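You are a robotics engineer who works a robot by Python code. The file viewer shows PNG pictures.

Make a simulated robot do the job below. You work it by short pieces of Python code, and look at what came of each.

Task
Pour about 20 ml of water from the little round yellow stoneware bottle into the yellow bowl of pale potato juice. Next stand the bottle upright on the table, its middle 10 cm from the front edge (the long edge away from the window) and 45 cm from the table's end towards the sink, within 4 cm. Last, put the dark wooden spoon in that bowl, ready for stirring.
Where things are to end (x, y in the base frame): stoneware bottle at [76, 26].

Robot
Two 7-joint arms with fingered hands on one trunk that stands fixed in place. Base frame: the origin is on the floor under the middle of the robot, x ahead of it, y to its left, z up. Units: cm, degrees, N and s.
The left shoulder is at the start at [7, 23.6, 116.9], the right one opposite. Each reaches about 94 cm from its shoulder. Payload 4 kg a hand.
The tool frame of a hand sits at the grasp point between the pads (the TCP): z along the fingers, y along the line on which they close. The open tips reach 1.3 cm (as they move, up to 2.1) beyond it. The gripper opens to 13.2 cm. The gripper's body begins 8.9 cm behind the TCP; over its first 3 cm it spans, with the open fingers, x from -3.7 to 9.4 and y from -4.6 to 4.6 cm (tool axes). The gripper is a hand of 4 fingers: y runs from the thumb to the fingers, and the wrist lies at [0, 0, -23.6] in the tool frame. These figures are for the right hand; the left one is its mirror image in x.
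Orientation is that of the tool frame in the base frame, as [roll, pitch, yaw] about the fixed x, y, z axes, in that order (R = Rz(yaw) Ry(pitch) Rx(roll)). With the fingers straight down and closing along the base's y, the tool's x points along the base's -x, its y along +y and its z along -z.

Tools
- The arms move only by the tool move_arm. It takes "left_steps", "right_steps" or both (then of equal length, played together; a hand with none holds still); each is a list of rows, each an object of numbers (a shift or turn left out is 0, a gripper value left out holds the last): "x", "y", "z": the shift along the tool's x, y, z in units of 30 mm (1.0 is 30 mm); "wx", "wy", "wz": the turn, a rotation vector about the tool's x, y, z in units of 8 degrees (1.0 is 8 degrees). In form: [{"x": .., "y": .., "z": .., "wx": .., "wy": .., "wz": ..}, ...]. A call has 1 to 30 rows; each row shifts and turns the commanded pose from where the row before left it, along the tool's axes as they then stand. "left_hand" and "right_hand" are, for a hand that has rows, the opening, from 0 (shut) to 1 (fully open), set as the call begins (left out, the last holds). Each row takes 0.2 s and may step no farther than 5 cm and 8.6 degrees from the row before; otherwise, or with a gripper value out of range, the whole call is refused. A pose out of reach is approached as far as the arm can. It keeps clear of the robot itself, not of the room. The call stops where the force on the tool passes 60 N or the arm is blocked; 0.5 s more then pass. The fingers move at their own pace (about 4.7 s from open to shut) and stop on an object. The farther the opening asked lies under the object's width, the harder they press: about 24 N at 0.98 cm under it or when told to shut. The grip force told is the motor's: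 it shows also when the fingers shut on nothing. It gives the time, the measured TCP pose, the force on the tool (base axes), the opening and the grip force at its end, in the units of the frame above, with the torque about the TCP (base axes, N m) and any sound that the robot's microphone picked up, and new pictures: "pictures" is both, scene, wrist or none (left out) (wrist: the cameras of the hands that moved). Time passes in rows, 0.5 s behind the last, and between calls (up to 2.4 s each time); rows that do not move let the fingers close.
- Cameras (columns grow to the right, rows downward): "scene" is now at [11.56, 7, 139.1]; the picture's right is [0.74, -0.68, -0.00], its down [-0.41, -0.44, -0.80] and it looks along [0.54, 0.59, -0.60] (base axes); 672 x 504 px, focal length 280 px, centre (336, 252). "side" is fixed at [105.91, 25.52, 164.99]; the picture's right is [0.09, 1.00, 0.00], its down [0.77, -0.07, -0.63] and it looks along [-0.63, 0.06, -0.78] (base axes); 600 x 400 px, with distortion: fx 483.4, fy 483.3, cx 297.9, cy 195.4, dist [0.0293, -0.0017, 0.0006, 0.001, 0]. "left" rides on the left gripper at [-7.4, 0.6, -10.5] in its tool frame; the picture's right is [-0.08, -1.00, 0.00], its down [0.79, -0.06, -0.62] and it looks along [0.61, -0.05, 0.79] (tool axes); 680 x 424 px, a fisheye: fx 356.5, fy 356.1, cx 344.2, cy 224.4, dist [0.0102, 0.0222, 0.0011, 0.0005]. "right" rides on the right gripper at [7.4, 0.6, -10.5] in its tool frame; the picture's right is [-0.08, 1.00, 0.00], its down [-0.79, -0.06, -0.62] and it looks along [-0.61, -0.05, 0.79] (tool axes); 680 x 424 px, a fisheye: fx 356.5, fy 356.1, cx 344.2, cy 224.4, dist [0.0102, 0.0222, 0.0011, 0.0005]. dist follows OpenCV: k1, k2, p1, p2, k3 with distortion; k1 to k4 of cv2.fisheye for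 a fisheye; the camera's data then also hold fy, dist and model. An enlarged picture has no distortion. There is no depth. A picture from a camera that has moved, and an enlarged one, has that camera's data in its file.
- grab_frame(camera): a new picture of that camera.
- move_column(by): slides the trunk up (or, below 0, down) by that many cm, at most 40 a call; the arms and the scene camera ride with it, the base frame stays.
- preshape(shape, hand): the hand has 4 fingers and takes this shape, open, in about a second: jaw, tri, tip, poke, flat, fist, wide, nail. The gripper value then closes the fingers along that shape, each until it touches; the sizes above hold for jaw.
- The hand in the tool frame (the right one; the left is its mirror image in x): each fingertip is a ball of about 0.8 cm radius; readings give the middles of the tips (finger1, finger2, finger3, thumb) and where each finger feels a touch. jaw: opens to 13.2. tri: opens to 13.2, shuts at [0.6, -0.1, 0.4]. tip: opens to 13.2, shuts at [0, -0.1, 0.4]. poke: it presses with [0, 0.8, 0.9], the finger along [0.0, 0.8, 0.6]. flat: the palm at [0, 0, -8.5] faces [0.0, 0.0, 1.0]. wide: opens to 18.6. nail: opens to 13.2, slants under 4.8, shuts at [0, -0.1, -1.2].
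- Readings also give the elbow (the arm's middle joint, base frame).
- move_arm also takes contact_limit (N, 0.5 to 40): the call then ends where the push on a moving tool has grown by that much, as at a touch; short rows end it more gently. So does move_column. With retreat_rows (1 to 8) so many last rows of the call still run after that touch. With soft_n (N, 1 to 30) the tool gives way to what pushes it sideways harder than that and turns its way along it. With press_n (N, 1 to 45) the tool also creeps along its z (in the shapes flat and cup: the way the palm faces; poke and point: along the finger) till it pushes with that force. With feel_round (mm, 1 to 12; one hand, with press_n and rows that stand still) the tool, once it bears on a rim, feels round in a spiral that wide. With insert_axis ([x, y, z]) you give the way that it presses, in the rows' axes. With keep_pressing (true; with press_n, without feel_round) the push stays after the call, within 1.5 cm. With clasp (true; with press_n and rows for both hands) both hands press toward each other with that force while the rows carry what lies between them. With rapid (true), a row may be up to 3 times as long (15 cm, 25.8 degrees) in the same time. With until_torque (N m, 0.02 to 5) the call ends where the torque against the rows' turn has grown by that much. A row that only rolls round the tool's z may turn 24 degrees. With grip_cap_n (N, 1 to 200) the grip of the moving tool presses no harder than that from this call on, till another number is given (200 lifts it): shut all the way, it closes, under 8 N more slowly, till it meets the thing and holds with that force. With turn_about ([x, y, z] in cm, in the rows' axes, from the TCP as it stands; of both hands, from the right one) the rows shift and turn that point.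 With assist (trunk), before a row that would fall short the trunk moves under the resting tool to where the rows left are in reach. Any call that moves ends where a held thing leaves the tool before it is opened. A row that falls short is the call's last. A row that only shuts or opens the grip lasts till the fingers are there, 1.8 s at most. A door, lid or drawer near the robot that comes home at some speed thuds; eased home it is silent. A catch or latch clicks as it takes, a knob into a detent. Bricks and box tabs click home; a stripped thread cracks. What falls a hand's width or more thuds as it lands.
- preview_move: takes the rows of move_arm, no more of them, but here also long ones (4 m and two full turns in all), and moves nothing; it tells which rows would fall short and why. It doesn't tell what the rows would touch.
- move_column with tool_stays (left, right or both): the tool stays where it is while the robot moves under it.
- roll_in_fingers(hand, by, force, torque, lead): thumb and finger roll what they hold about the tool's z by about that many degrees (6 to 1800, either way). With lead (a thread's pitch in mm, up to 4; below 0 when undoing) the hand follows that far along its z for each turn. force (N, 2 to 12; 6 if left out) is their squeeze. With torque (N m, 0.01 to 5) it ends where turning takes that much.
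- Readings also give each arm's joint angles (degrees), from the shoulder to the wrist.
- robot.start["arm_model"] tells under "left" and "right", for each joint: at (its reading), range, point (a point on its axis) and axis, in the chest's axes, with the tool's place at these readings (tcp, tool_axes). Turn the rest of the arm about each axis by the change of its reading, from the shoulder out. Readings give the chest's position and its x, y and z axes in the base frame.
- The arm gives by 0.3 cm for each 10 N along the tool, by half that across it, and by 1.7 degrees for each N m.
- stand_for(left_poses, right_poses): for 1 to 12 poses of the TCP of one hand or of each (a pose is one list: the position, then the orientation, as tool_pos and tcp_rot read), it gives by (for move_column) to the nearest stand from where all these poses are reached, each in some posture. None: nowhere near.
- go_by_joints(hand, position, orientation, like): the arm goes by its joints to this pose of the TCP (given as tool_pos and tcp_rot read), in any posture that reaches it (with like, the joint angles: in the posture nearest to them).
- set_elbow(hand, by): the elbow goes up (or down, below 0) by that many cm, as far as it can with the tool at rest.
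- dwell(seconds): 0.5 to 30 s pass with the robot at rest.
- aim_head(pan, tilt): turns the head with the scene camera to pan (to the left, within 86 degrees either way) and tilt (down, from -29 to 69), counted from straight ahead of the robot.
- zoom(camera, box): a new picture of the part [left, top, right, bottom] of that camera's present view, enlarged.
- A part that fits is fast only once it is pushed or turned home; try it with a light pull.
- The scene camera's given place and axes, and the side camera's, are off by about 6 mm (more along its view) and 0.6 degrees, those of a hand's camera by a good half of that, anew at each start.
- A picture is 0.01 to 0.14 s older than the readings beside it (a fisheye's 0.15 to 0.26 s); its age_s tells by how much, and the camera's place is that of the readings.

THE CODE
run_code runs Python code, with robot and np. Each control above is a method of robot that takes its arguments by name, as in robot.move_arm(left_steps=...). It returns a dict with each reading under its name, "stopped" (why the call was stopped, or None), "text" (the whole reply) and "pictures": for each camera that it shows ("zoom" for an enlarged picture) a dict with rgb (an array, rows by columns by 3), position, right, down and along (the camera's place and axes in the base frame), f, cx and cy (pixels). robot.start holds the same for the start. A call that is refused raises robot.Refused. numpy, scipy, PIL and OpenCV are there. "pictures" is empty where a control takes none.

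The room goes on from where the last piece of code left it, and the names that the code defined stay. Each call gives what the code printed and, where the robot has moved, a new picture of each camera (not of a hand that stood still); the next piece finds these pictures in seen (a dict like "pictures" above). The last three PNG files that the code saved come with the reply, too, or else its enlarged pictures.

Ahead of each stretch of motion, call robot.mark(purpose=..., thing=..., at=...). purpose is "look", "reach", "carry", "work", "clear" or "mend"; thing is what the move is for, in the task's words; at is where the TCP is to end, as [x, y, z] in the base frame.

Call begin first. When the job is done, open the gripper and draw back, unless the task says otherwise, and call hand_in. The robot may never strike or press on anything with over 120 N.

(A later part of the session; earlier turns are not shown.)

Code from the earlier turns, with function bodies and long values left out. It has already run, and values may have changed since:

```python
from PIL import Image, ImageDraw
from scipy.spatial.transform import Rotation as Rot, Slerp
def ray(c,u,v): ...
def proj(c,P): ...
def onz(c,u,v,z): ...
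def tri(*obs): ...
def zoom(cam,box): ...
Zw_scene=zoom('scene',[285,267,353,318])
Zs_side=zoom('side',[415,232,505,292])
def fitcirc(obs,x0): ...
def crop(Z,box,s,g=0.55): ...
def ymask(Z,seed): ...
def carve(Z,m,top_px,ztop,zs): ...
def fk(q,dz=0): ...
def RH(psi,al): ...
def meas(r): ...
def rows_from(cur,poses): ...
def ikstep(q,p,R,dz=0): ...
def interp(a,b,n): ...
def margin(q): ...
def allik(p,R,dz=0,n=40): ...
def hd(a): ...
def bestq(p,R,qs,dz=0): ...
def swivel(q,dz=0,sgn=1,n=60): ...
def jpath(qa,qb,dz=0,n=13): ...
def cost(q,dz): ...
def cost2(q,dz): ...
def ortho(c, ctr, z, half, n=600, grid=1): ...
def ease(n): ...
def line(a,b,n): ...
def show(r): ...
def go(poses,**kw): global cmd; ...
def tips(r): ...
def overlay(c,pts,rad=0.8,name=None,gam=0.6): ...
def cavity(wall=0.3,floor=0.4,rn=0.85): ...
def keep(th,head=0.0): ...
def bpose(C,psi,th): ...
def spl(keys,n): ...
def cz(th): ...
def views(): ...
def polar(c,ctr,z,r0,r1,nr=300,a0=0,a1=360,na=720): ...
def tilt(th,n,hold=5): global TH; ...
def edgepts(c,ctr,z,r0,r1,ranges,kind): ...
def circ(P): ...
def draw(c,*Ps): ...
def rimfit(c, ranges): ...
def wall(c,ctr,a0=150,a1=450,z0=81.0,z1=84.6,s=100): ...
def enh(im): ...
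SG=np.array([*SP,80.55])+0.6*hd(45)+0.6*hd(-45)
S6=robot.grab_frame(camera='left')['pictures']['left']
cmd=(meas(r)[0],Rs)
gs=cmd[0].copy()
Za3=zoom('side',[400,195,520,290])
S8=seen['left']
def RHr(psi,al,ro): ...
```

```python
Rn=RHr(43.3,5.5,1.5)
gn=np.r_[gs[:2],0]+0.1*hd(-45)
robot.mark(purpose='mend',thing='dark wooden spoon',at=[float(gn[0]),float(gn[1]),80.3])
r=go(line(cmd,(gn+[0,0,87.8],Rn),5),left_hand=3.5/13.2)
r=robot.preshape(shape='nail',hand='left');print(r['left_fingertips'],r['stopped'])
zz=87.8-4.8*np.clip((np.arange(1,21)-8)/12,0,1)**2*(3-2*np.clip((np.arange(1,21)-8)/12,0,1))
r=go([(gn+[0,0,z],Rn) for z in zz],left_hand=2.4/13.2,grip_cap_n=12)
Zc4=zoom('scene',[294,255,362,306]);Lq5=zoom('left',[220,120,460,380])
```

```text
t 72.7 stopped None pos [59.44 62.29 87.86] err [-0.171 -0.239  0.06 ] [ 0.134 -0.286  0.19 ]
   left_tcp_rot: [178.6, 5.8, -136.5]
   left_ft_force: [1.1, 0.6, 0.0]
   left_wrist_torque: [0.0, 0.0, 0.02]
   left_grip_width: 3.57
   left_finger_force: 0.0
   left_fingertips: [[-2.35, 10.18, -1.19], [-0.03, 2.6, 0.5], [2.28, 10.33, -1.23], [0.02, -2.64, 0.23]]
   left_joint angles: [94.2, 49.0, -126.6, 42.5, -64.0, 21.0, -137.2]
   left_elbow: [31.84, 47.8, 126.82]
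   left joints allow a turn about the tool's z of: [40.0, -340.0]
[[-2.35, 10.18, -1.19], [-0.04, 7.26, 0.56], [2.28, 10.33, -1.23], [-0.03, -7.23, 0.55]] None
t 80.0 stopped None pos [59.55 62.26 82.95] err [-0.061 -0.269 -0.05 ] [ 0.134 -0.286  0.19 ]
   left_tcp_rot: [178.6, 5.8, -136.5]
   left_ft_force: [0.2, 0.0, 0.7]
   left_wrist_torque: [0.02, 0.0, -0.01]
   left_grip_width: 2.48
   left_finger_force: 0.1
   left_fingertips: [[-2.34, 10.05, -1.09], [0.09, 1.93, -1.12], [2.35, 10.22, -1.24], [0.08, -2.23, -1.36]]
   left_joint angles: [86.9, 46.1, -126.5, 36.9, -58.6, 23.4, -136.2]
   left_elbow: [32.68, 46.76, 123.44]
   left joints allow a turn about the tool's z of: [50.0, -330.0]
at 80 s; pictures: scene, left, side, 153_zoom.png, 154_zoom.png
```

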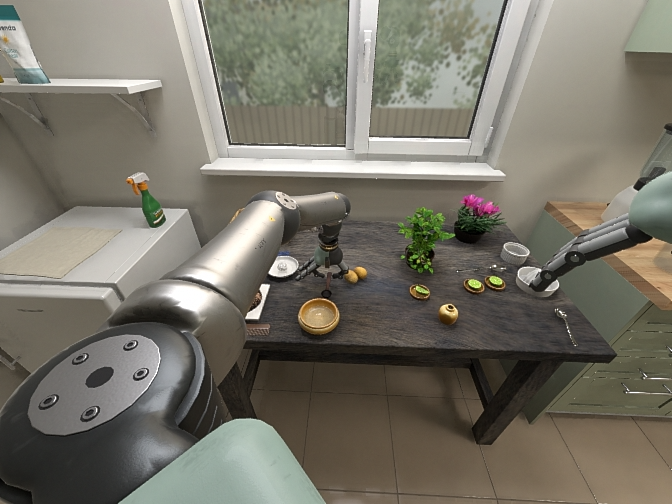

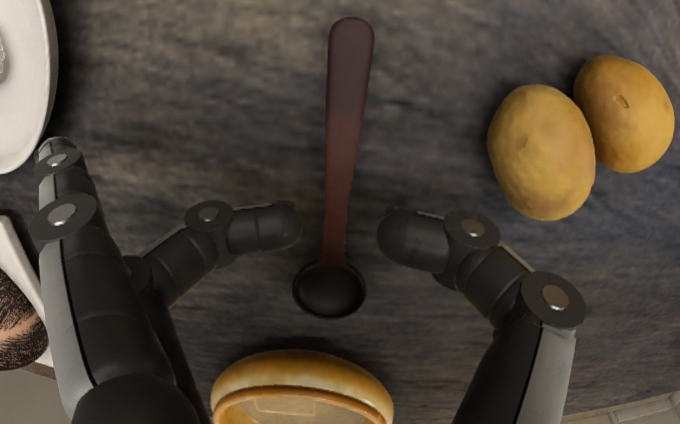

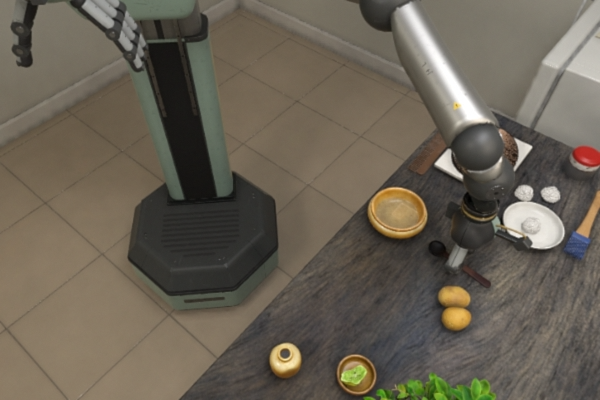

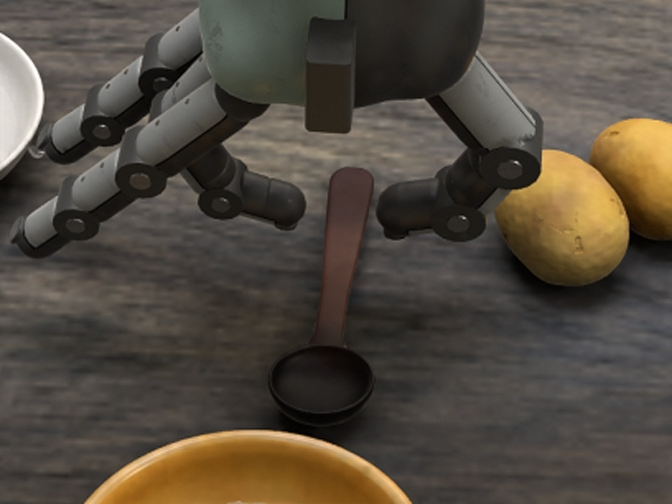

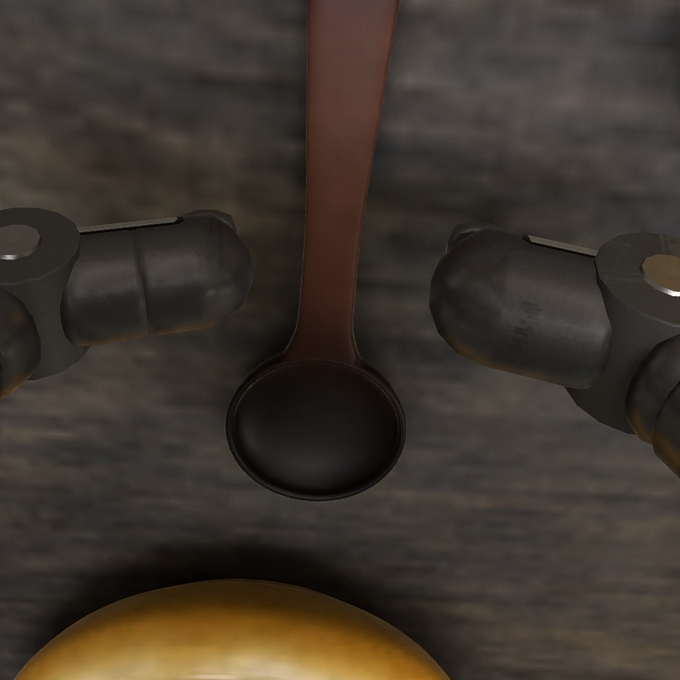

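```python
cmd=(meas(r)[0],Rn)
g1=cmd[0]-1.45*hd(43.3)+0.1*hd(135)
keys=[[0,*cmd[0]],[0.45,g1[0]+0.08,g1[1]+0.08,82.3],[1,g1[0],g1[1],80.4]]
r=go([(k,Rn) for k in spl(keys,9)],left_hand=2.05/13.2,contact_limit=3)
Zc4=zoom('scene',[304,262,362,306]);Lq5=zoom('left',[260,100,620,380]);Za4=zoom('side',[410,225,510,325])
```

```text
t 82.3 stopped None pos [58.5  61.38 80.42] err [0.076 0.044 0.02 ] [ 0.062 -0.355  0.18 ]
   left_tcp_rot: [178.7, 5.8, -136.5]
   left_ft_force: [-0.7, 0.0, 0.6]
   left_wrist_torque: [0.01, 0.01, 0.01]
   left_grip_width: 2.06
   left_finger_force: 0.2
   left_fingertips: [[-2.31, 9.93, -0.92], [0.07, 1.93, -1.06], [2.32, 10.29, -1.24], [-0.02, -2.03, -1.14]]
   left_joint angles: [85.0, 48.5, -124.2, 42.3, -56.3, 19.3, -133.7]
   left_elbow: [31.73, 47.78, 122.92]
   left joints allow a turn about the tool's z of: [50.0, -350.0]
at 82 s; pictures: scene, left, side, 157_zoom.png, 158_zoom.png, 159_zoom.png
```

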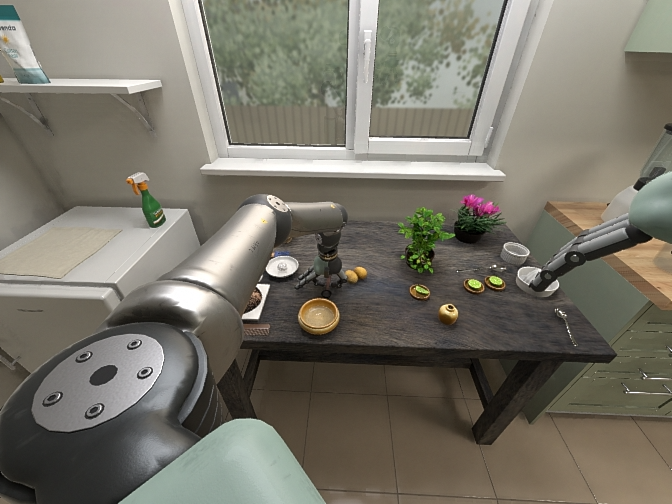

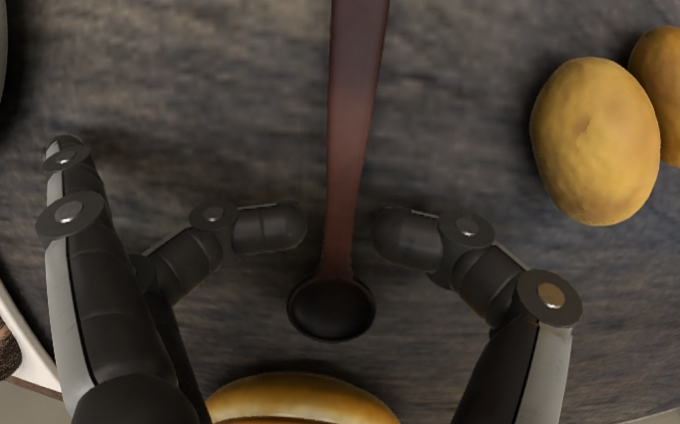

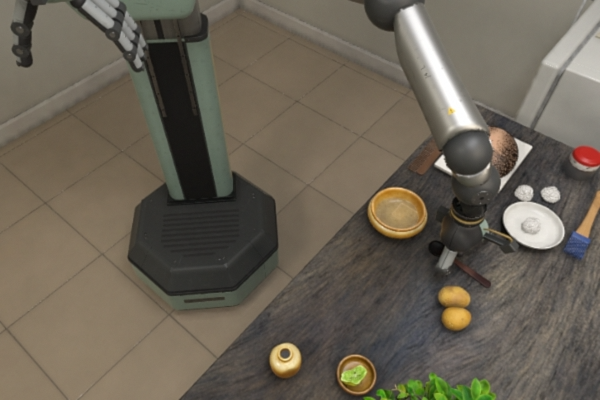

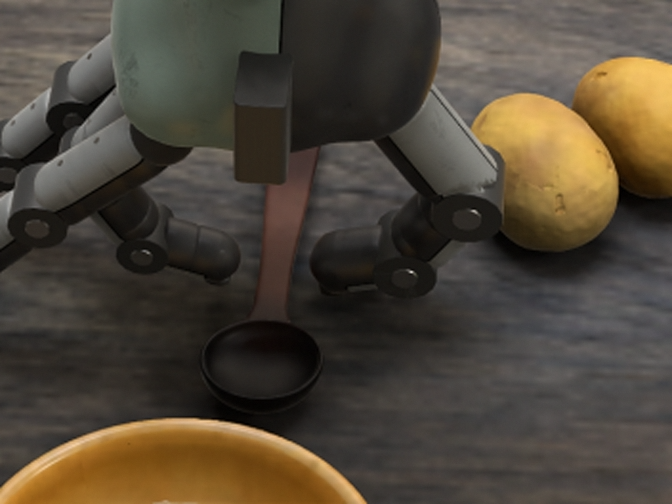

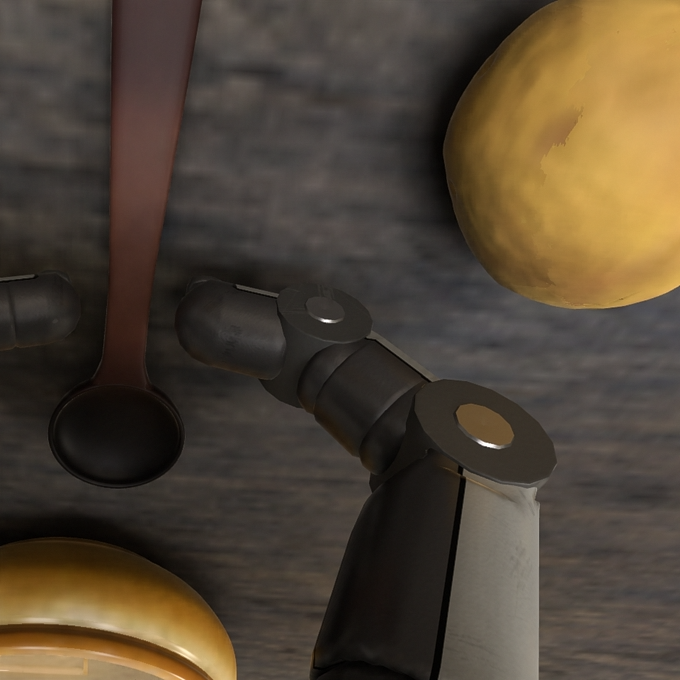

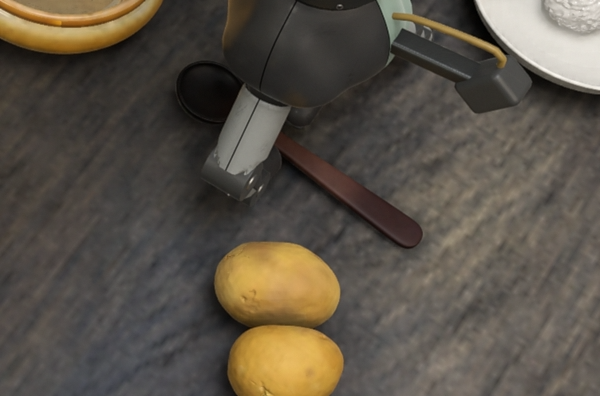

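```python
r=go([cmd]*7,press_n=3)
r=go([cmd]*7,press_n=3,left_hand=0.0,grip_cap_n=5)
cmd=(meas(r)[0],Rn)
Zc4=zoom('scene',[304,266,352,302]);Lq5=zoom('left',[220,120,460,380])
```

```text
t 84.0 stopped None pos [58.45 61.42 79.73] err [ 0.026  0.084 -0.67 ] [ 0.062 -0.355  0.18 ]
   left_tcp_rot: [178.7, 5.8, -136.5]
   left_ft_force: [0.1, 0.7, 1.7]
   left_mean force: [0.2, 0.33, 0.35]
   left_wrist_torque: [-0.04, -0.02, 0.02]
   left_grip_width: 2.11
   left_finger_force: 0.0
   left_fingertips: [[-2.31, 9.93, -0.92], [0.07, 1.93, -1.06], [2.32, 10.29, -1.24], [-0.05, -1.95, -1.19]]
   left_touch: [-, -, -, [0.51, -1.5, -0.22]]
   left_joint angles: [83.7, 47.7, -124.3, 40.6, -55.5, 20.2, -133.7]
   left_elbow: [32.03, 47.37, 122.43]
   left joints allow a turn about the tool's z of: [50.0, -350.0]
t 86.9 stopped None pos [58.38 61.67 79.95] err [-0.044  0.334 -0.45 ] [0.785 0.329 0.279]
   left_tcp_rot: [177.7, 5.8, -136.5]
   left_ft_force: [-1.7, 1.4, 5.6]
   left_mean force: [-1.41, 1.5, 4.82]
   left_wrist_torque: [0.34, 0.36, 0.0]
   left_grip_width: 0.62
   left_finger_force: 4.8
   left_fingertips: [[-2.32, 8.72, -0.08], [0.09, 1.03, -1.06], [2.32, 9.51, -0.48], [0.03, -1.4, -1.28]]
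   left_touch: [[-2.16, 8.73, 0.51], [-0.01, 0.29, -1.05], [2.4, 9.39, 0.08], [0.0, -0.62, -1.35]]
   left_joint angles: [83.9, 47.1, -124.9, 40.0, -56.2, 20.1, -133.8]
   left_elbow: [31.87, 47.1, 122.61]
   left joints allow a turn about the tool's z of: [50.0, -350.0]
at 87 s; pictures: scene, left, side, 163_zoom.png, 164_zoom.png
```

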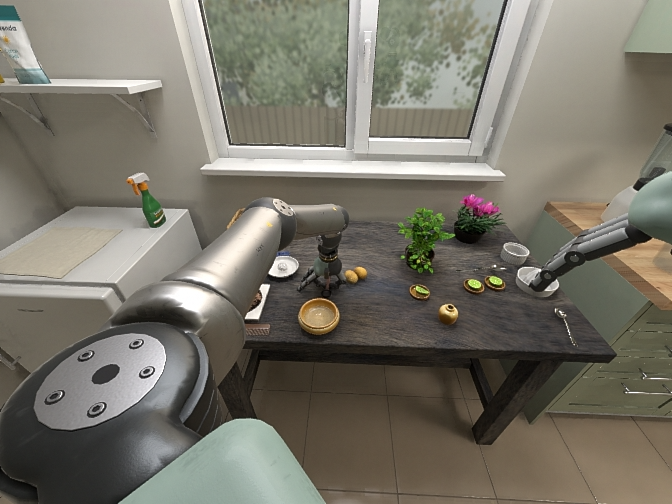

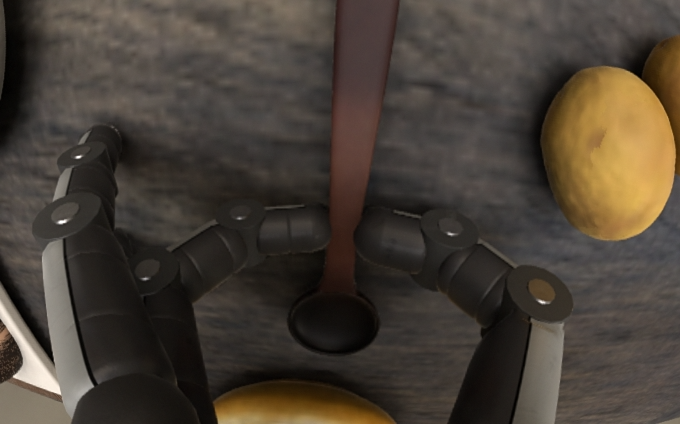

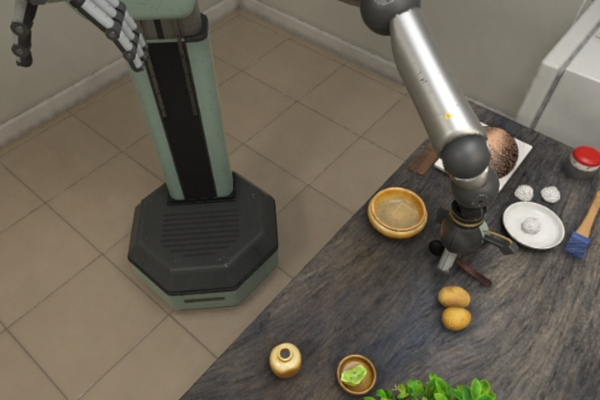

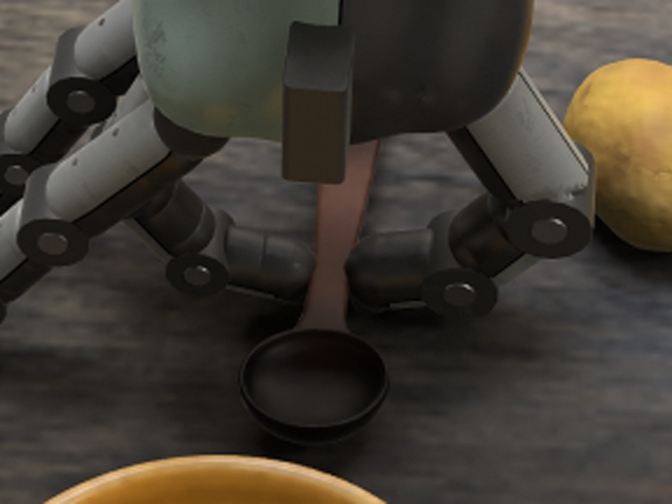

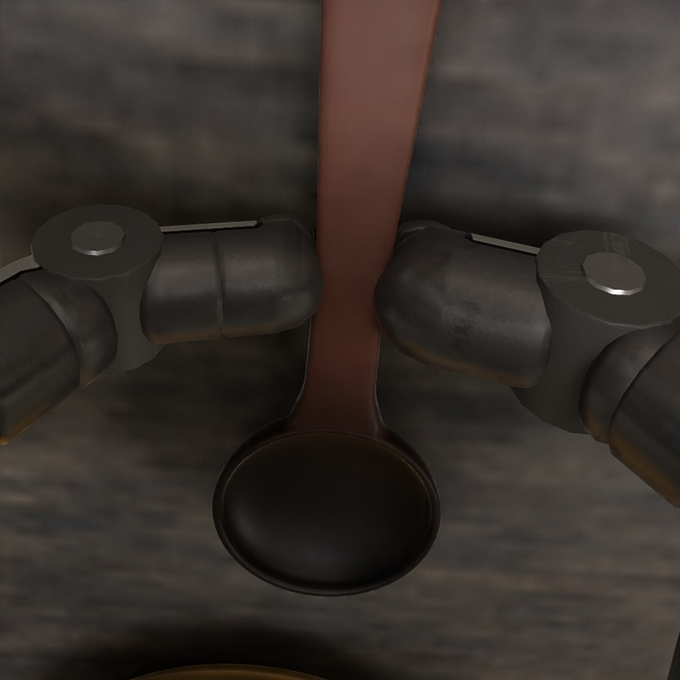

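```python
rS=r;gs=cmd[0].copy();S9=seen['left']
robot.mark(purpose='carry',thing='dark wooden spoon',at=[48.8,54.0,85.0])
r=go([(gs+[0,0,z],Rn) for z in (0.3,0.9,1.7,2.5,3.3,4.1,4.9,5.7,6.3,6.6)])
Zc3=zoom('scene',[294,250,362,301]);Lq4=zoom('left',[220,120,460,380]);Za3=zoom('side',[400,195,520,290])
```

```text
t 89.3 stopped None pos [58.57 61.67 86.42] err [ 0.19  0.   -0.13] [ 0.141 -0.005 -0.19 ]
   left_tcp_rot: [178.4, 5.6, -136.9]
   left_ft_force: [0.5, -0.2, -0.6]
   left_wrist_torque: [0.02, 0.03, 0.0]
   left_grip_width: 0.62
   left_finger_force: 5.0
   left_fingertips: [[-2.32, 8.31, 0.2], [0.09, 1.03, -1.06], [2.3, 8.61, 0.08], [0.03, -1.4, -1.28]]
   left_touch: [-, [0.07, 0.38, -1.1], -, [0.02, -0.62, -1.29]]
   left_joint angles: [93.6, 51.5, -124.8, 47.5, -63.4, 17.8, -135.6]
   left_elbow: [30.63, 49.22, 126.54]
   left joints allow a turn about the tool's z of: [50.0, -340.0]
at 89 s; pictures: scene, left, side, 167_zoom.png, 168_zoom.png, 169_zoom.png
```

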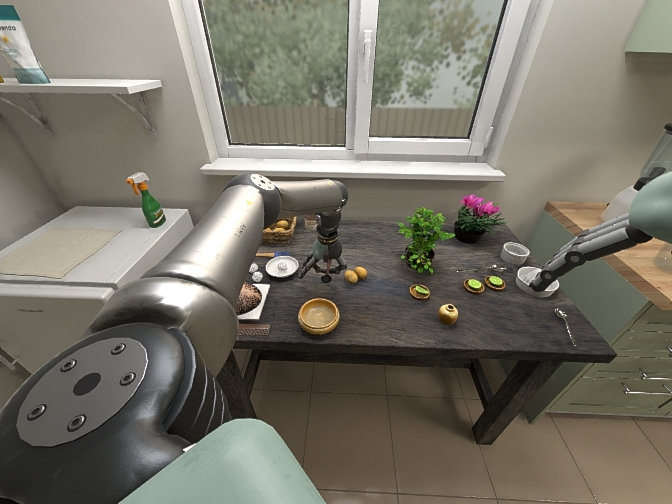

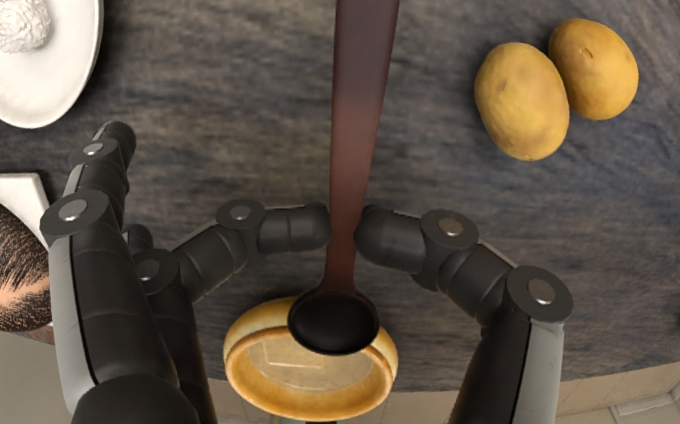

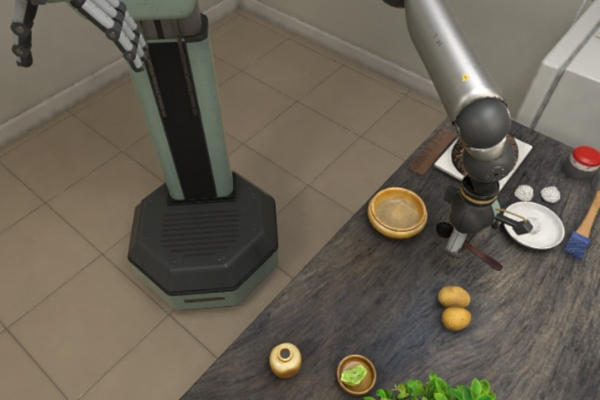

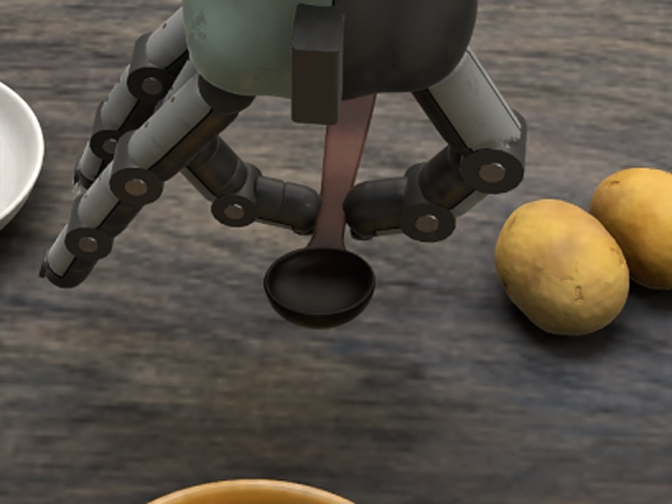

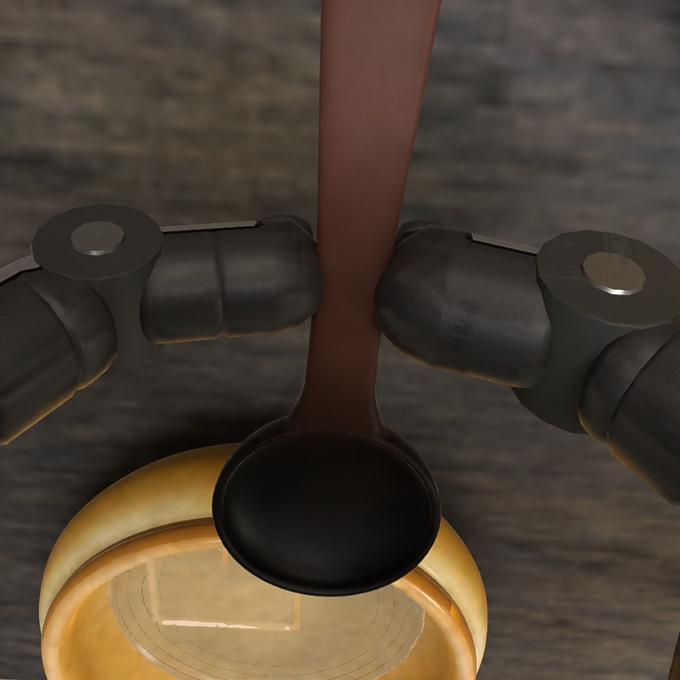

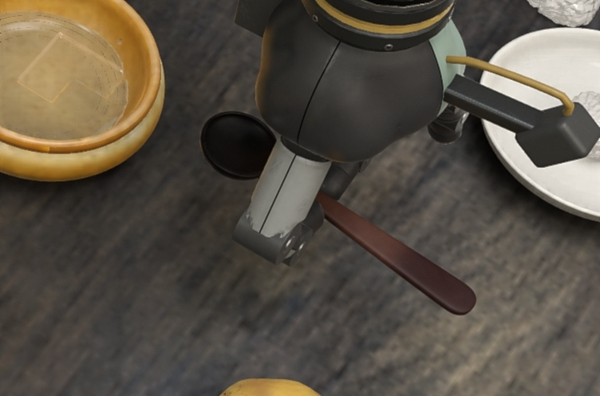

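```python
p,R=meas(r);off=np.array([0.48,-0.48,0.35])
def tl(*o):
    q,e=tri(*o);return (R.T@(q+off-p)).round(2),e
print('head',tl((Za3,238,143),(Zc3,320,283)))
print('thumb PIP front',tl((Za3,294,246),(robot.grab_frame(camera='left')['pictures']['left'],541,291)))
SL=seen['left']
for nm,uv,x in (('fDIP',(240,213),-0.95),('fPIP',(148,271),-0.95),('tDIP',(451,227),-1.05),('tPIP',(541,291),-1.05),('f1DIP',(95,149),-3.25),('f1PIP',(73,210),-3.25),('ftip',(311,227),0),('ttip',(379,231),0)):
    o,d=ray(SL,*uv);o=R.T@(o-p)+[0,-0.45,0];d=R.T@d;print(nm,o+d*(x-o[0])/d[0])
for nm,uv,x in (('fDIP',(234,212),0.95),('tDIP',(428,224),1.05),('tPIP',(493,172),1.05),('f3DIP',(88,244),3.25),('f3PIP',(136,186),3.25),('ftip',(298,207),0),('ttip',(368,207),0)):
    o,d=ray(Zc3,*uv);o=R.T@(o+off-p);d=R.T@d;print(nm,o+d*(x-o[0])/d[0])
pS,RS=meas(rS)
for nm,q in dict(head=[54.85,58.87,81.14],neck=[56.15,60.05,80.99],end=[63.62,67.29,79.98]).items(): print(nm,RS.T@(np.array(q)+off-pS))
print(np.c_[np.arange(79,84.4,0.4),carve(Zw_scene,ymask(Zw_scene,(330,260)),proj(Zw_scene,[46.11,52.39,83.87])[0],83.87,np.arange(79,84.4,0.4))].T)
```

```text
head (array([ 4.43, -0.08, -2.19]), [0.08, 0.08])
thumb PIP front (array([-1.22, -5.74, -5.26]), [0.1, 0.1])
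fDIP [-0.95   2.799 -1.89 ]
fPIP [-0.95   4.732 -4.587]
tDIP [-1.05  -3.639 -2.068]
tPIP [-1.05  -5.742 -4.672]
f1DIP [-3.25   7.072 -2.239]
f1PIP [-3.25   5.789 -5.139]
ftip [ 0.     0.659 -1.175]
ttip [ 0.    -1.606 -1.169]
fDIP [ 0.95   3.147 -1.499]
tDIP [ 1.05  -3.453 -1.674]
tPIP [ 1.05  -5.545 -4.388]
f3DIP [ 3.25   7.733 -1.918]
f3PIP [ 3.25   5.979 -4.865]
ftip [ 0.     1.074 -0.954]
ttip [ 0.    -1.332 -1.193]
head [ 4.292 -0.2   -1.993]
neck [ 2.561 -0.252 -1.669]
end [-7.686 -0.225  0.39 ]
[[79.   79.4  79.8  80.2  80.6  81.   81.4  81.8  82.2  82.6  83.   83.4
  83.8  84.2 ]
 [ 4.12  4.46  4.82  5.16  5.52  5.82  6.06  6.24  6.3   6.22  6.1   5.96
   5.8   5.44]]
at 89 s; pictures: none, as the robot has not moved
```

```python
WT=np.array([46.62,51.96])
prof=np.array([[0,80.3],[3.0,80.3],[3.7,80.75],[4.39,81.85],[5.2,83.75],[5.3,84.05],[5.55,84.18],[5.8,84.05],[5.9,83.7],[6.1,83.0],[6.3,82.2],[6.06,81.4],[4.8,79.7]])+[0,0.3]
PF=np.vstack([np.linspace(prof[i],prof[i+1],25) for i in range(len(prof)-1)])
from scipy.spatial import cKDTree
KT=cKDTree(PF)
def chain(js,rad,w=0.35):
    P=np.vstack([np.linspace(js[i],js[i+1],8) for i in range(len(js)-1)]);P=np.vstack([P+[w,0,0],P-[w,0,0]]);return np.c_[P,np.full(len(P),rad)]
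HS=np.vstack([chain(np.array(j,float),rad) for j,rad in (([[0,1.03,-1.06],[0,3,-1.7],[0,4.9,-4.4],[0,3.6,-9]],.9),([[0,1.9,-1.06],[0,3.85,-1.7],[0,5.5,-4.4]],.9),([[0,-1.4,-1.28],[0,-3.55,-1.85],[0,-5.7,-4.7],[0,-3.6,-9]],1.05),([[0,-2,-1.2],[0,-4.2,-1.8],[0,-6.1,-4.7]],1.05),([[2.3,8.6,0.1],[2.3,7.6,-2],[2.3,5.9,-5],[2.3,3.6,-9]],.95))])
uu=np.array([0.98,0,-0.195]);dd=np.array([0.195,0,0.98]);hc=np.array([4.35,-0.2,-2.05])
HP=np.array([hc+1.8*np.cos(e)*(np.cos(a)*uu+np.sin(a)*np.array([0,1,0]))+1.35*np.sin(e)*dd for e in np.linspace(0,np.pi/2,8) for a in np.linspace(0,2*np.pi,24)])
gp=np.array([0,-0.15,-1.2])
def spose(lon,z,al,psi=43.3,lat=0.1):
    R=RHr(psi,al,1.5);return (np.r_[WT,z]+lon*hd(psi)+lat*hd(psi+90)-R@gp,R)
def clear(pose):
    p,R=pose;Q=HS[:,:3]@R.T+p;d=KT.query(np.c_[np.hypot(*(Q[:,:2]-WT).T),Q[:,2]])[0]-HS[:,3]
    S=HP@R.T+p;rr=np.hypot(*(S[:,:2]-WT).T);ds=KT.query(np.c_[rr,S[:,2]])[0]*np.where((rr<5.5)&(S[:,2]<np.interp(rr,prof[:7,0],prof[:7,1])),-1,1)
    return round(float(d.min()),2),round(float(ds.min()),2)
for al in (45,50,55,60):
    for lon in (0.5,1.0,1.5,2.0):
        z=next(z for z in np.arange(83,88,0.05) if clear(spose(lon,z,al))[0]>=0.35)
        print(al,lon,round(z,2),clear(spose(lon,z,al)))
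```

```text
45 0.5 84.9 (0.35, -0.62)
45 1.0 84.9 (0.36, -0.2)
45 1.5 84.95 (0.36, 0.25)
45 2.0 85.15 (0.37, 0.57)
50 0.5 85.0 (0.36, -0.53)
50 1.0 85.0 (0.38, -0.11)
50 1.5 85.0 (0.35, 0.08)
50 2.0 85.2 (0.37, 0.28)
55 0.5 85.1 (0.35, -0.41)
55 1.0 85.1 (0.38, -0.16)
55 1.5 85.15 (0.36, -0.11)
55 2.0 85.5 (0.37, 0.24)
60 0.5 85.25 (0.38, -0.36)
60 1.0 85.2 (0.37, -0.36)
60 1.5 85.55 (0.36, -0.04)
60 2.0 85.85 (0.36, 0.3)
at 89 s; pictures: none, as the robot has not moved
```

```python
g0=cmd[0]+cmd[1]@gp-np.r_[WT,0]
keys=[[0,g0@hd(43.3),g0[2],5.5,g0@hd(133.3)],[0.35,8.0,88.3,16,0],[0.68,2.5,88.0,36,0.1],[1,1.6,85.9,47,0.1]]
poses=[spose(k[0],k[1],k[2],lat=k[3]) for k in spl(keys,20)]
cl=[clear(q) for q in poses];print(cl)
t=robot.preview_move(left_steps=rows_from(cmd,poses))['text'];print(t)
if t.startswith('every') and np.min(cl)>0.4:
    r=go(poses)
    Zc6=zoom('scene',[280,276,360,336]);Lq6=zoom('left',[130,60,560,424]);Za6=zoom('side',[350,170,470,250])
```

```text
[(7.86, 4.41), (7.47, 4.0), (6.97, 3.52), (6.27, 3.05), (5.43, 2.62), (4.58, 2.36), (3.81, 2.35), (3.17, 2.61), (2.67, 3.1), (2.55, 3.84), (2.64, 3.62), (2.42, 2.72), (2.28, 2.27), (2.1, 1.98), (1.87, 1.68), (1.64, 1.43), (1.41, 1.22), (1.2, 1.07), (1.04, 0.94), (0.94, 0.85)]
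every row is in reach
left fingertips at the last pose, as now bent (base frame): [[43.8, 60.8, 86.7], [47.1, 53.9, 85.8], [41.2, 58.8, 83.5], [48.7, 52.1, 85.9]]
t 94.2 stopped None pos [48.31 53.71 84.98] err [ 0.082 -0.152 -0.105] [-0.019  0.12  -0.127]
   left_tcp_rot: [178.4, 46.9, -136.9]
   left_ft_force: [0.0, 0.2, -0.3]
   left_wrist_torque: [-0.03, 0.0, 0.01]
   left_grip_width: 0.62
   left_finger_force: 4.7
   left_fingertips: [[-2.28, 8.25, 0.22], [0.09, 1.03, -1.06], [2.3, 8.61, 0.08], [0.03, -1.4, -1.28]]
   left_touch: [-, [0.03, 0.4, -1.12], -, [0.02, -0.61, -1.37]]
   left_joint angles: [84.5, 80.4, -122.1, 115.6, -34.1, -60.7, -120.3]
   left_elbow: [15.01, 57.73, 124.6]
   left joints allow a turn about the tool's z of: [60.0, -300.0]
at 94 s; pictures: scene, left, side, 174_zoom.png, 175_zoom.png, 176_zoom.png
```

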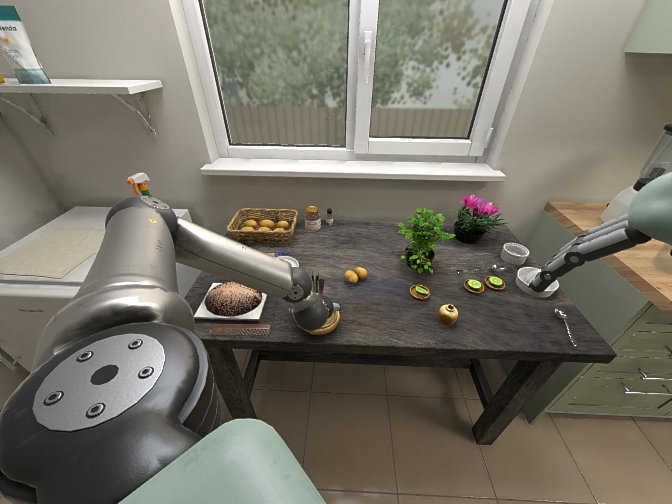

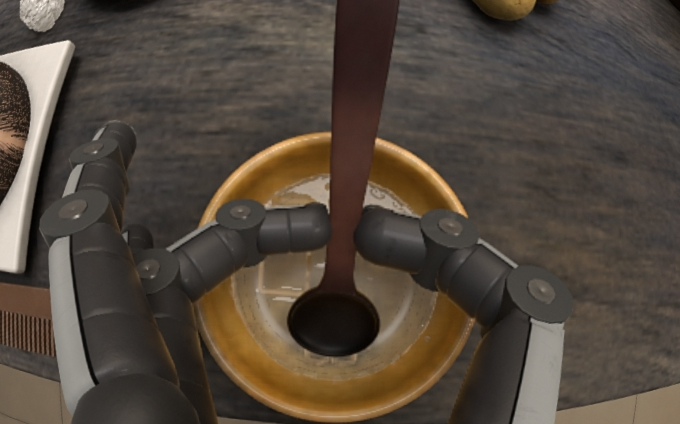

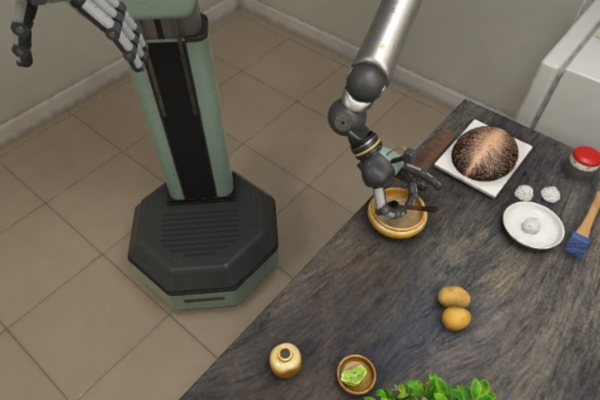

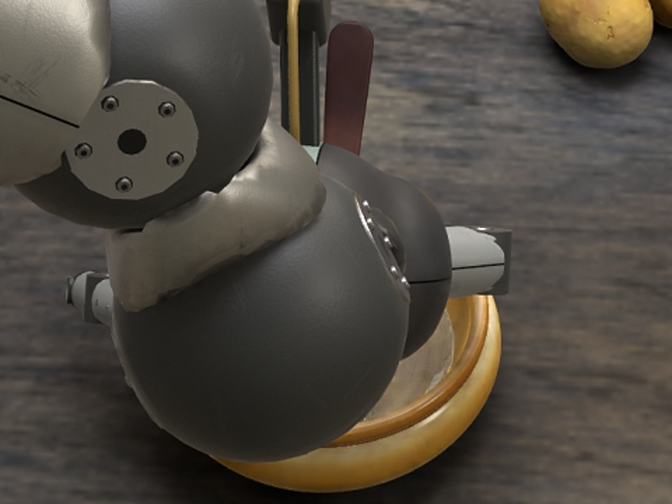

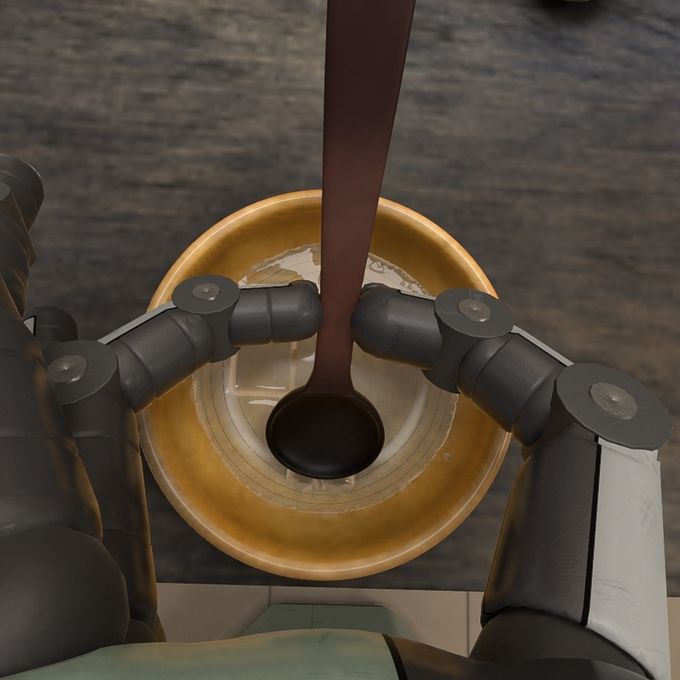

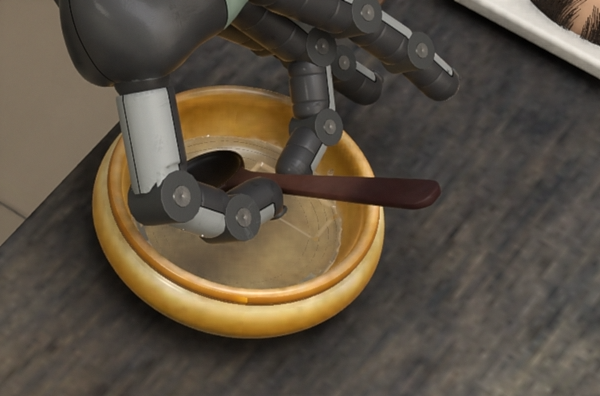

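```python
r=go(line(cmd,spose(1.55,85.15,47,lat=0.25),5),contact_limit=2.5)
Lq7=zoom('left',[130,60,560,424])
if not r['stopped']:
    robot.mark(purpose='clear',thing='dark wooden spoon',at=[float(v) for v in cmd[0]])
    r=go([cmd]*5,left_hand=2.0/13.2)
Lq8=zoom('left',[130,60,560,424]);Za7=zoom('side',[350,170,470,250])
```

```text
t 96.8 stopped None pos [48.26 53.65 84.39] err [ 0.171 -0.287  0.055] [-0.019  0.12  -0.127]
   left_tcp_rot: [178.4, 46.9, -136.9]
   left_ft_force: [-0.6, -0.9, -0.2]
   left_wrist_torque: [0.0, -0.02, 0.02]
   left_grip_width: 0.66
   left_finger_force: 4.3
   left_fingertips: [[-2.28, 8.25, 0.22], [-0.01, 0.9, -1.23], [2.3, 8.61, 0.08], [-0.03, -1.53, -1.18]]
   left_touch: [-, [0.0, 0.3, -1.06], -, [0.01, -0.64, -1.23]]
   left_joint angles: [83.6, 80.0, -122.9, 115.0, -31.4, -60.8, -121.6]
   left_elbow: [15.66, 57.46, 124.26]
   left joints allow a turn about the tool's z of: [60.0, -300.0]
t 99.0 stopped None pos [48.26 53.64 84.4 ] err [ 0.171 -0.297  0.065] [-0.019  0.12  -0.127]
   left_tcp_rot: [178.4, 46.9, -136.9]
   left_ft_force: [0.3, -0.5, -0.3]
   left_mean force: [0.02, -0.03, 0.02]
   left_wrist_torque: [-0.02, 0.02, 0.01]
   left_grip_width: 2.02
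   left_finger_force: 0.0
   left_fingertips: [[-2.25, 10.2, -1.24], [-0.03, 1.8, -1.08], [2.29, 10.2, -1.18], [0.03, -1.95, -1.24]]
   left_joint angles: [83.6, 80.0, -122.9, 115.0, -31.4, -60.8, -121.6]
   left_elbow: [15.66, 57.46, 124.26]
   left joints allow a turn about the tool's z of: [60.0, -300.0]
at 99 s; pictures: scene, left, side, 179_zoom.png, 181_zoom.png, 182_zoom.png
```

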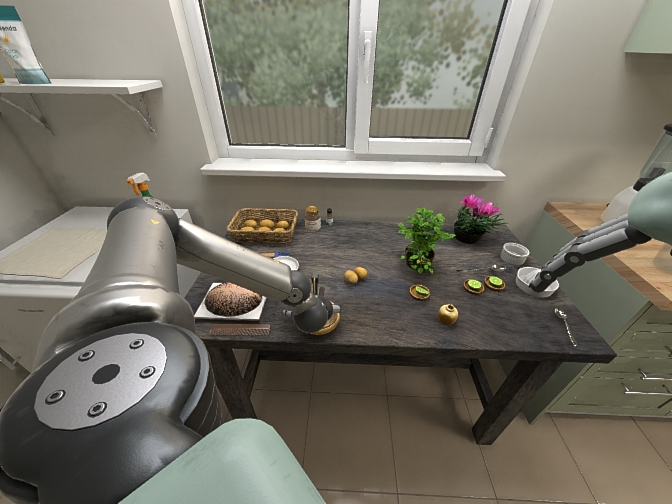

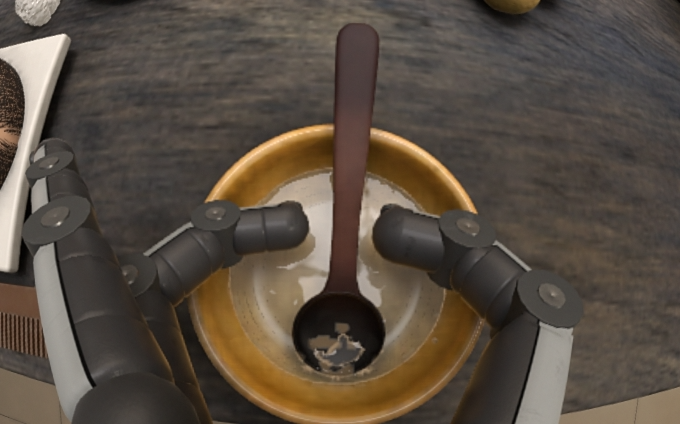

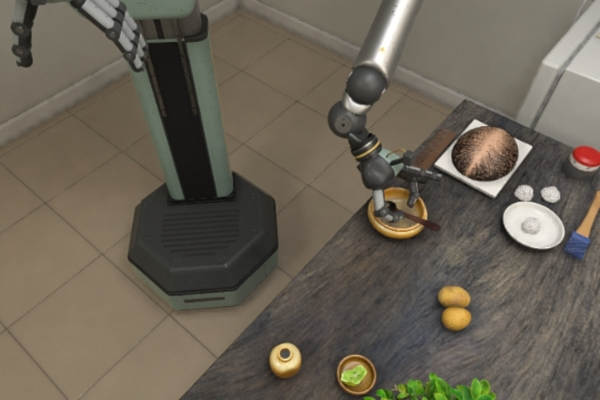

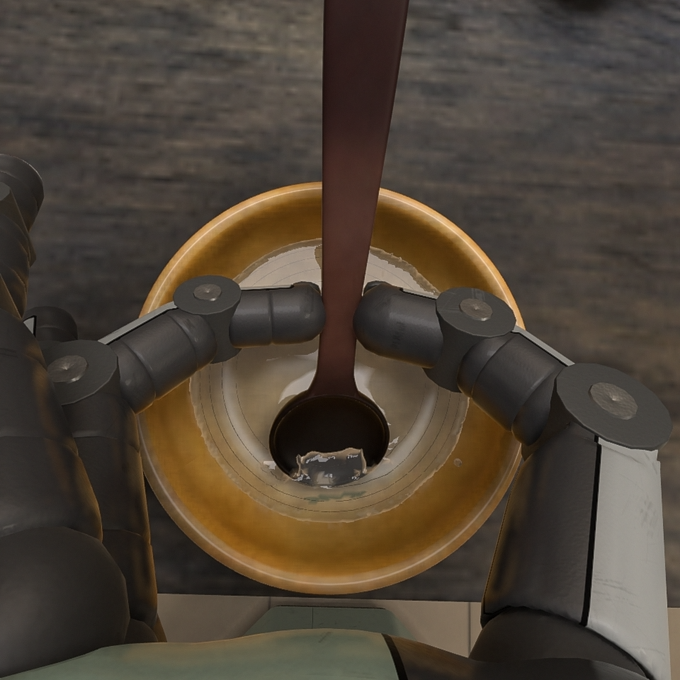

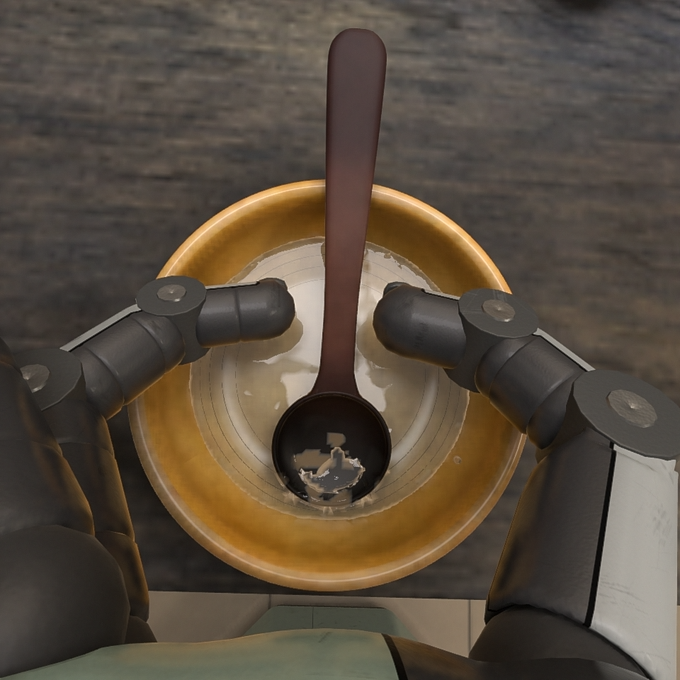

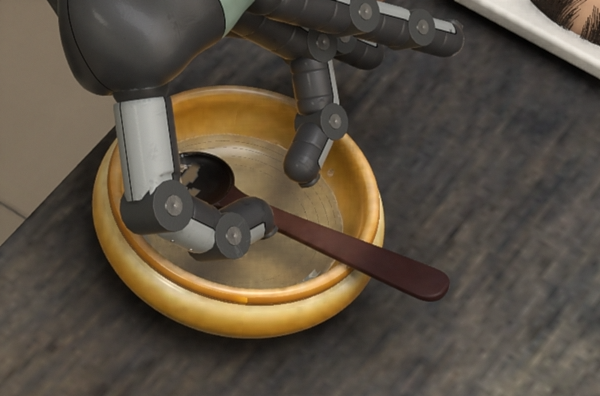

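```python
endp=(np.array([42.,48.,104.]),RH(43.3,15))
a=(cmd[0]+[0,0,3.2]-0.5*hd(43),cmd[1])
first=[(cmd[0]+(a[0]-cmd[0])*t,cmd[1]) for t in (0.2,0.55,1)]
t=robot.preview_move(left_steps=rows_from(cmd,first+line(a,endp,14)))['text'];print(t)
if t.startswith('every'):
    robot.mark(purpose='clear',thing='dark wooden spoon',at=[42.,48.,104.])
    r=go(first)
    r=go(line(cmd,endp,14),left_hand=1.0)
    Za8=zoom('side',[350,180,446,244]);Za9=zoom('side',[240,170,540,400]);Zc9=zoom('scene',[280,250,480,370])
    print('bottle',tri((robot.grab_frame(camera='side')['pictures']['side'],285.5,352),(robot.grab_frame(camera='scene')['pictures']['scene'],451,307))[0]+off)
    for n,Z in zip('abc',(Za8,Za9,Zc9)): Image.fromarray(Z['rgb']).save(n+'.png')
```

```text
left hand would fall short: row 13, 14, 15, 16 (row 13: joint 3, 5 at its end (1 is at the shoulder); short by 1.0 cm and 1.0 degrees; another posture of the arm reaches the last pose; with assist the robot looks for a place from which the rows are in reach)
left fingertips at the last pose, as now bent (base frame): [[36.5, 56.6, 105.7], [40.7, 49.0, 105.0], [33.3, 53.5, 104.5], [43.2, 46.2, 105.1]]
at 99 s; pictures: scene, side
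```

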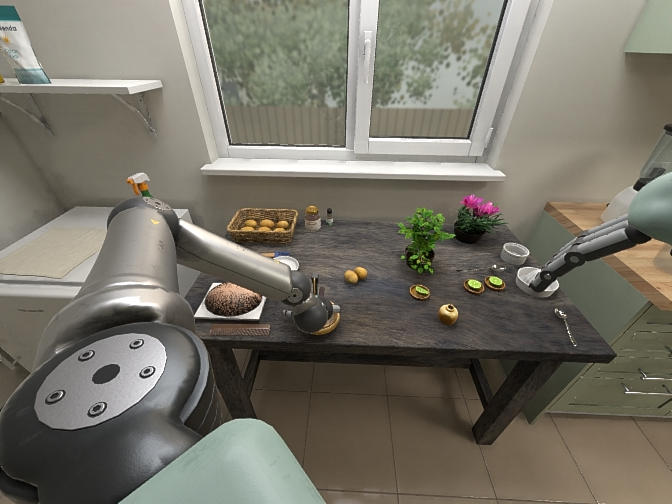

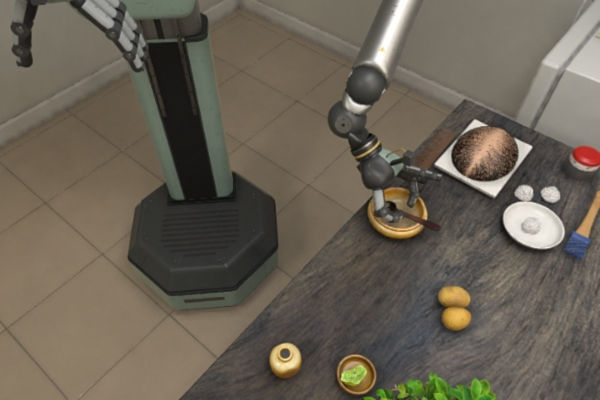

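```python
for endp in ((np.array([45.,52.,100.]),RH(43.3,45)),(np.array([46.,55.,99.]),RH(40,45)),(np.array([47.,55.,97.]),RH(40,45))):
    t=robot.preview_move(left_steps=rows_from(cmd,first+line(a,endp,14)))['text'];print(t[:120])
    if t.startswith('every'): break
if t.startswith('every'):
    robot.mark(purpose='clear',thing='dark wooden spoon',at=[float(v) for v in endp[0]])
    r=go(first)
    r=go(line(cmd,endp,14),left_hand=1.0)
    Za8=zoom('side',[350,180,446,244]);Za9=zoom('side',[240,170,540,400]);Zc9=zoom('scene',[280,250,480,370])
    print('bottle',tri((robot.grab_frame(camera='side')['pictures']['side'],285.5,352),(robot.grab_frame(camera='scene')['pictures']['scene'],451,307))[0]+off)
    for n,Z in zip('abc',(Za8,Za9,Zc9)): Image.fromarray(Z['rgb']).save(n+'.png')
```

```text
every row is in reach
left fingertips at the last pose, as now bent (base frame): [[38.6, 59.8, 102.4], [43.3, 52.6, 100
t 100.0 stopped None pos [47.93 53.59 87.58] err [ 0.207 -0.006  0.045] [-0.068  0.073 -0.2  ]
   left_tcp_rot: [178.5, 46.9, -136.9]
   left_ft_force: [0.3, 0.1, 0.6]
   left_wrist_torque: [0.04, -0.01, 0.01]
   left_grip_width: 2.02
   left_finger_force: 0.0
   left_fingertips: [[-2.25, 10.2, -1.24], [-0.03, 1.8, -1.08], [2.29, 10.2, -1.18], [0.03, -1.95, -1.24]]
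   left_joint angles: [86.2, 83.0, -118.7, 118.9, -41.8, -60.5, -117.0]
   left_elbow: [13.8, 57.45, 124.94]
   left joints allow a turn about the tool's z of: [60.0, -290.0]
t 103.2 stopped None pos [ 45.06  51.85 100.12] err [ 0.06 -0.15  0.12] [ 0.257 -0.17   0.071]
   left_tcp_rot: [179.9, 45.3, -136.7]
   left_ft_force: [-0.1, 0.1, 0.1]
   left_wrist_torque: [0.01, 0.0, 0.04]
   left_grip_width: 13.21
   left_finger_force: 0.1
   left_fingertips: [[-2.25, 10.2, -1.24], [-0.11, 7.48, 0.4], [2.29, 10.2, -1.18], [0.01, -7.66, 0.36]]
   left_joint angles: [97.5, 88.9, -102.5, 133.8, -84.4, -48.7, -92.7]
   left_elbow: [10.76, 58.16, 126.79]
   left joints allow a turn about the tool's z of: [70.0, -260.0]
bottle [75.815 25.647 86.234]
at 103 s; pictures: scene, left, side, a.png, b.png, c.png
```

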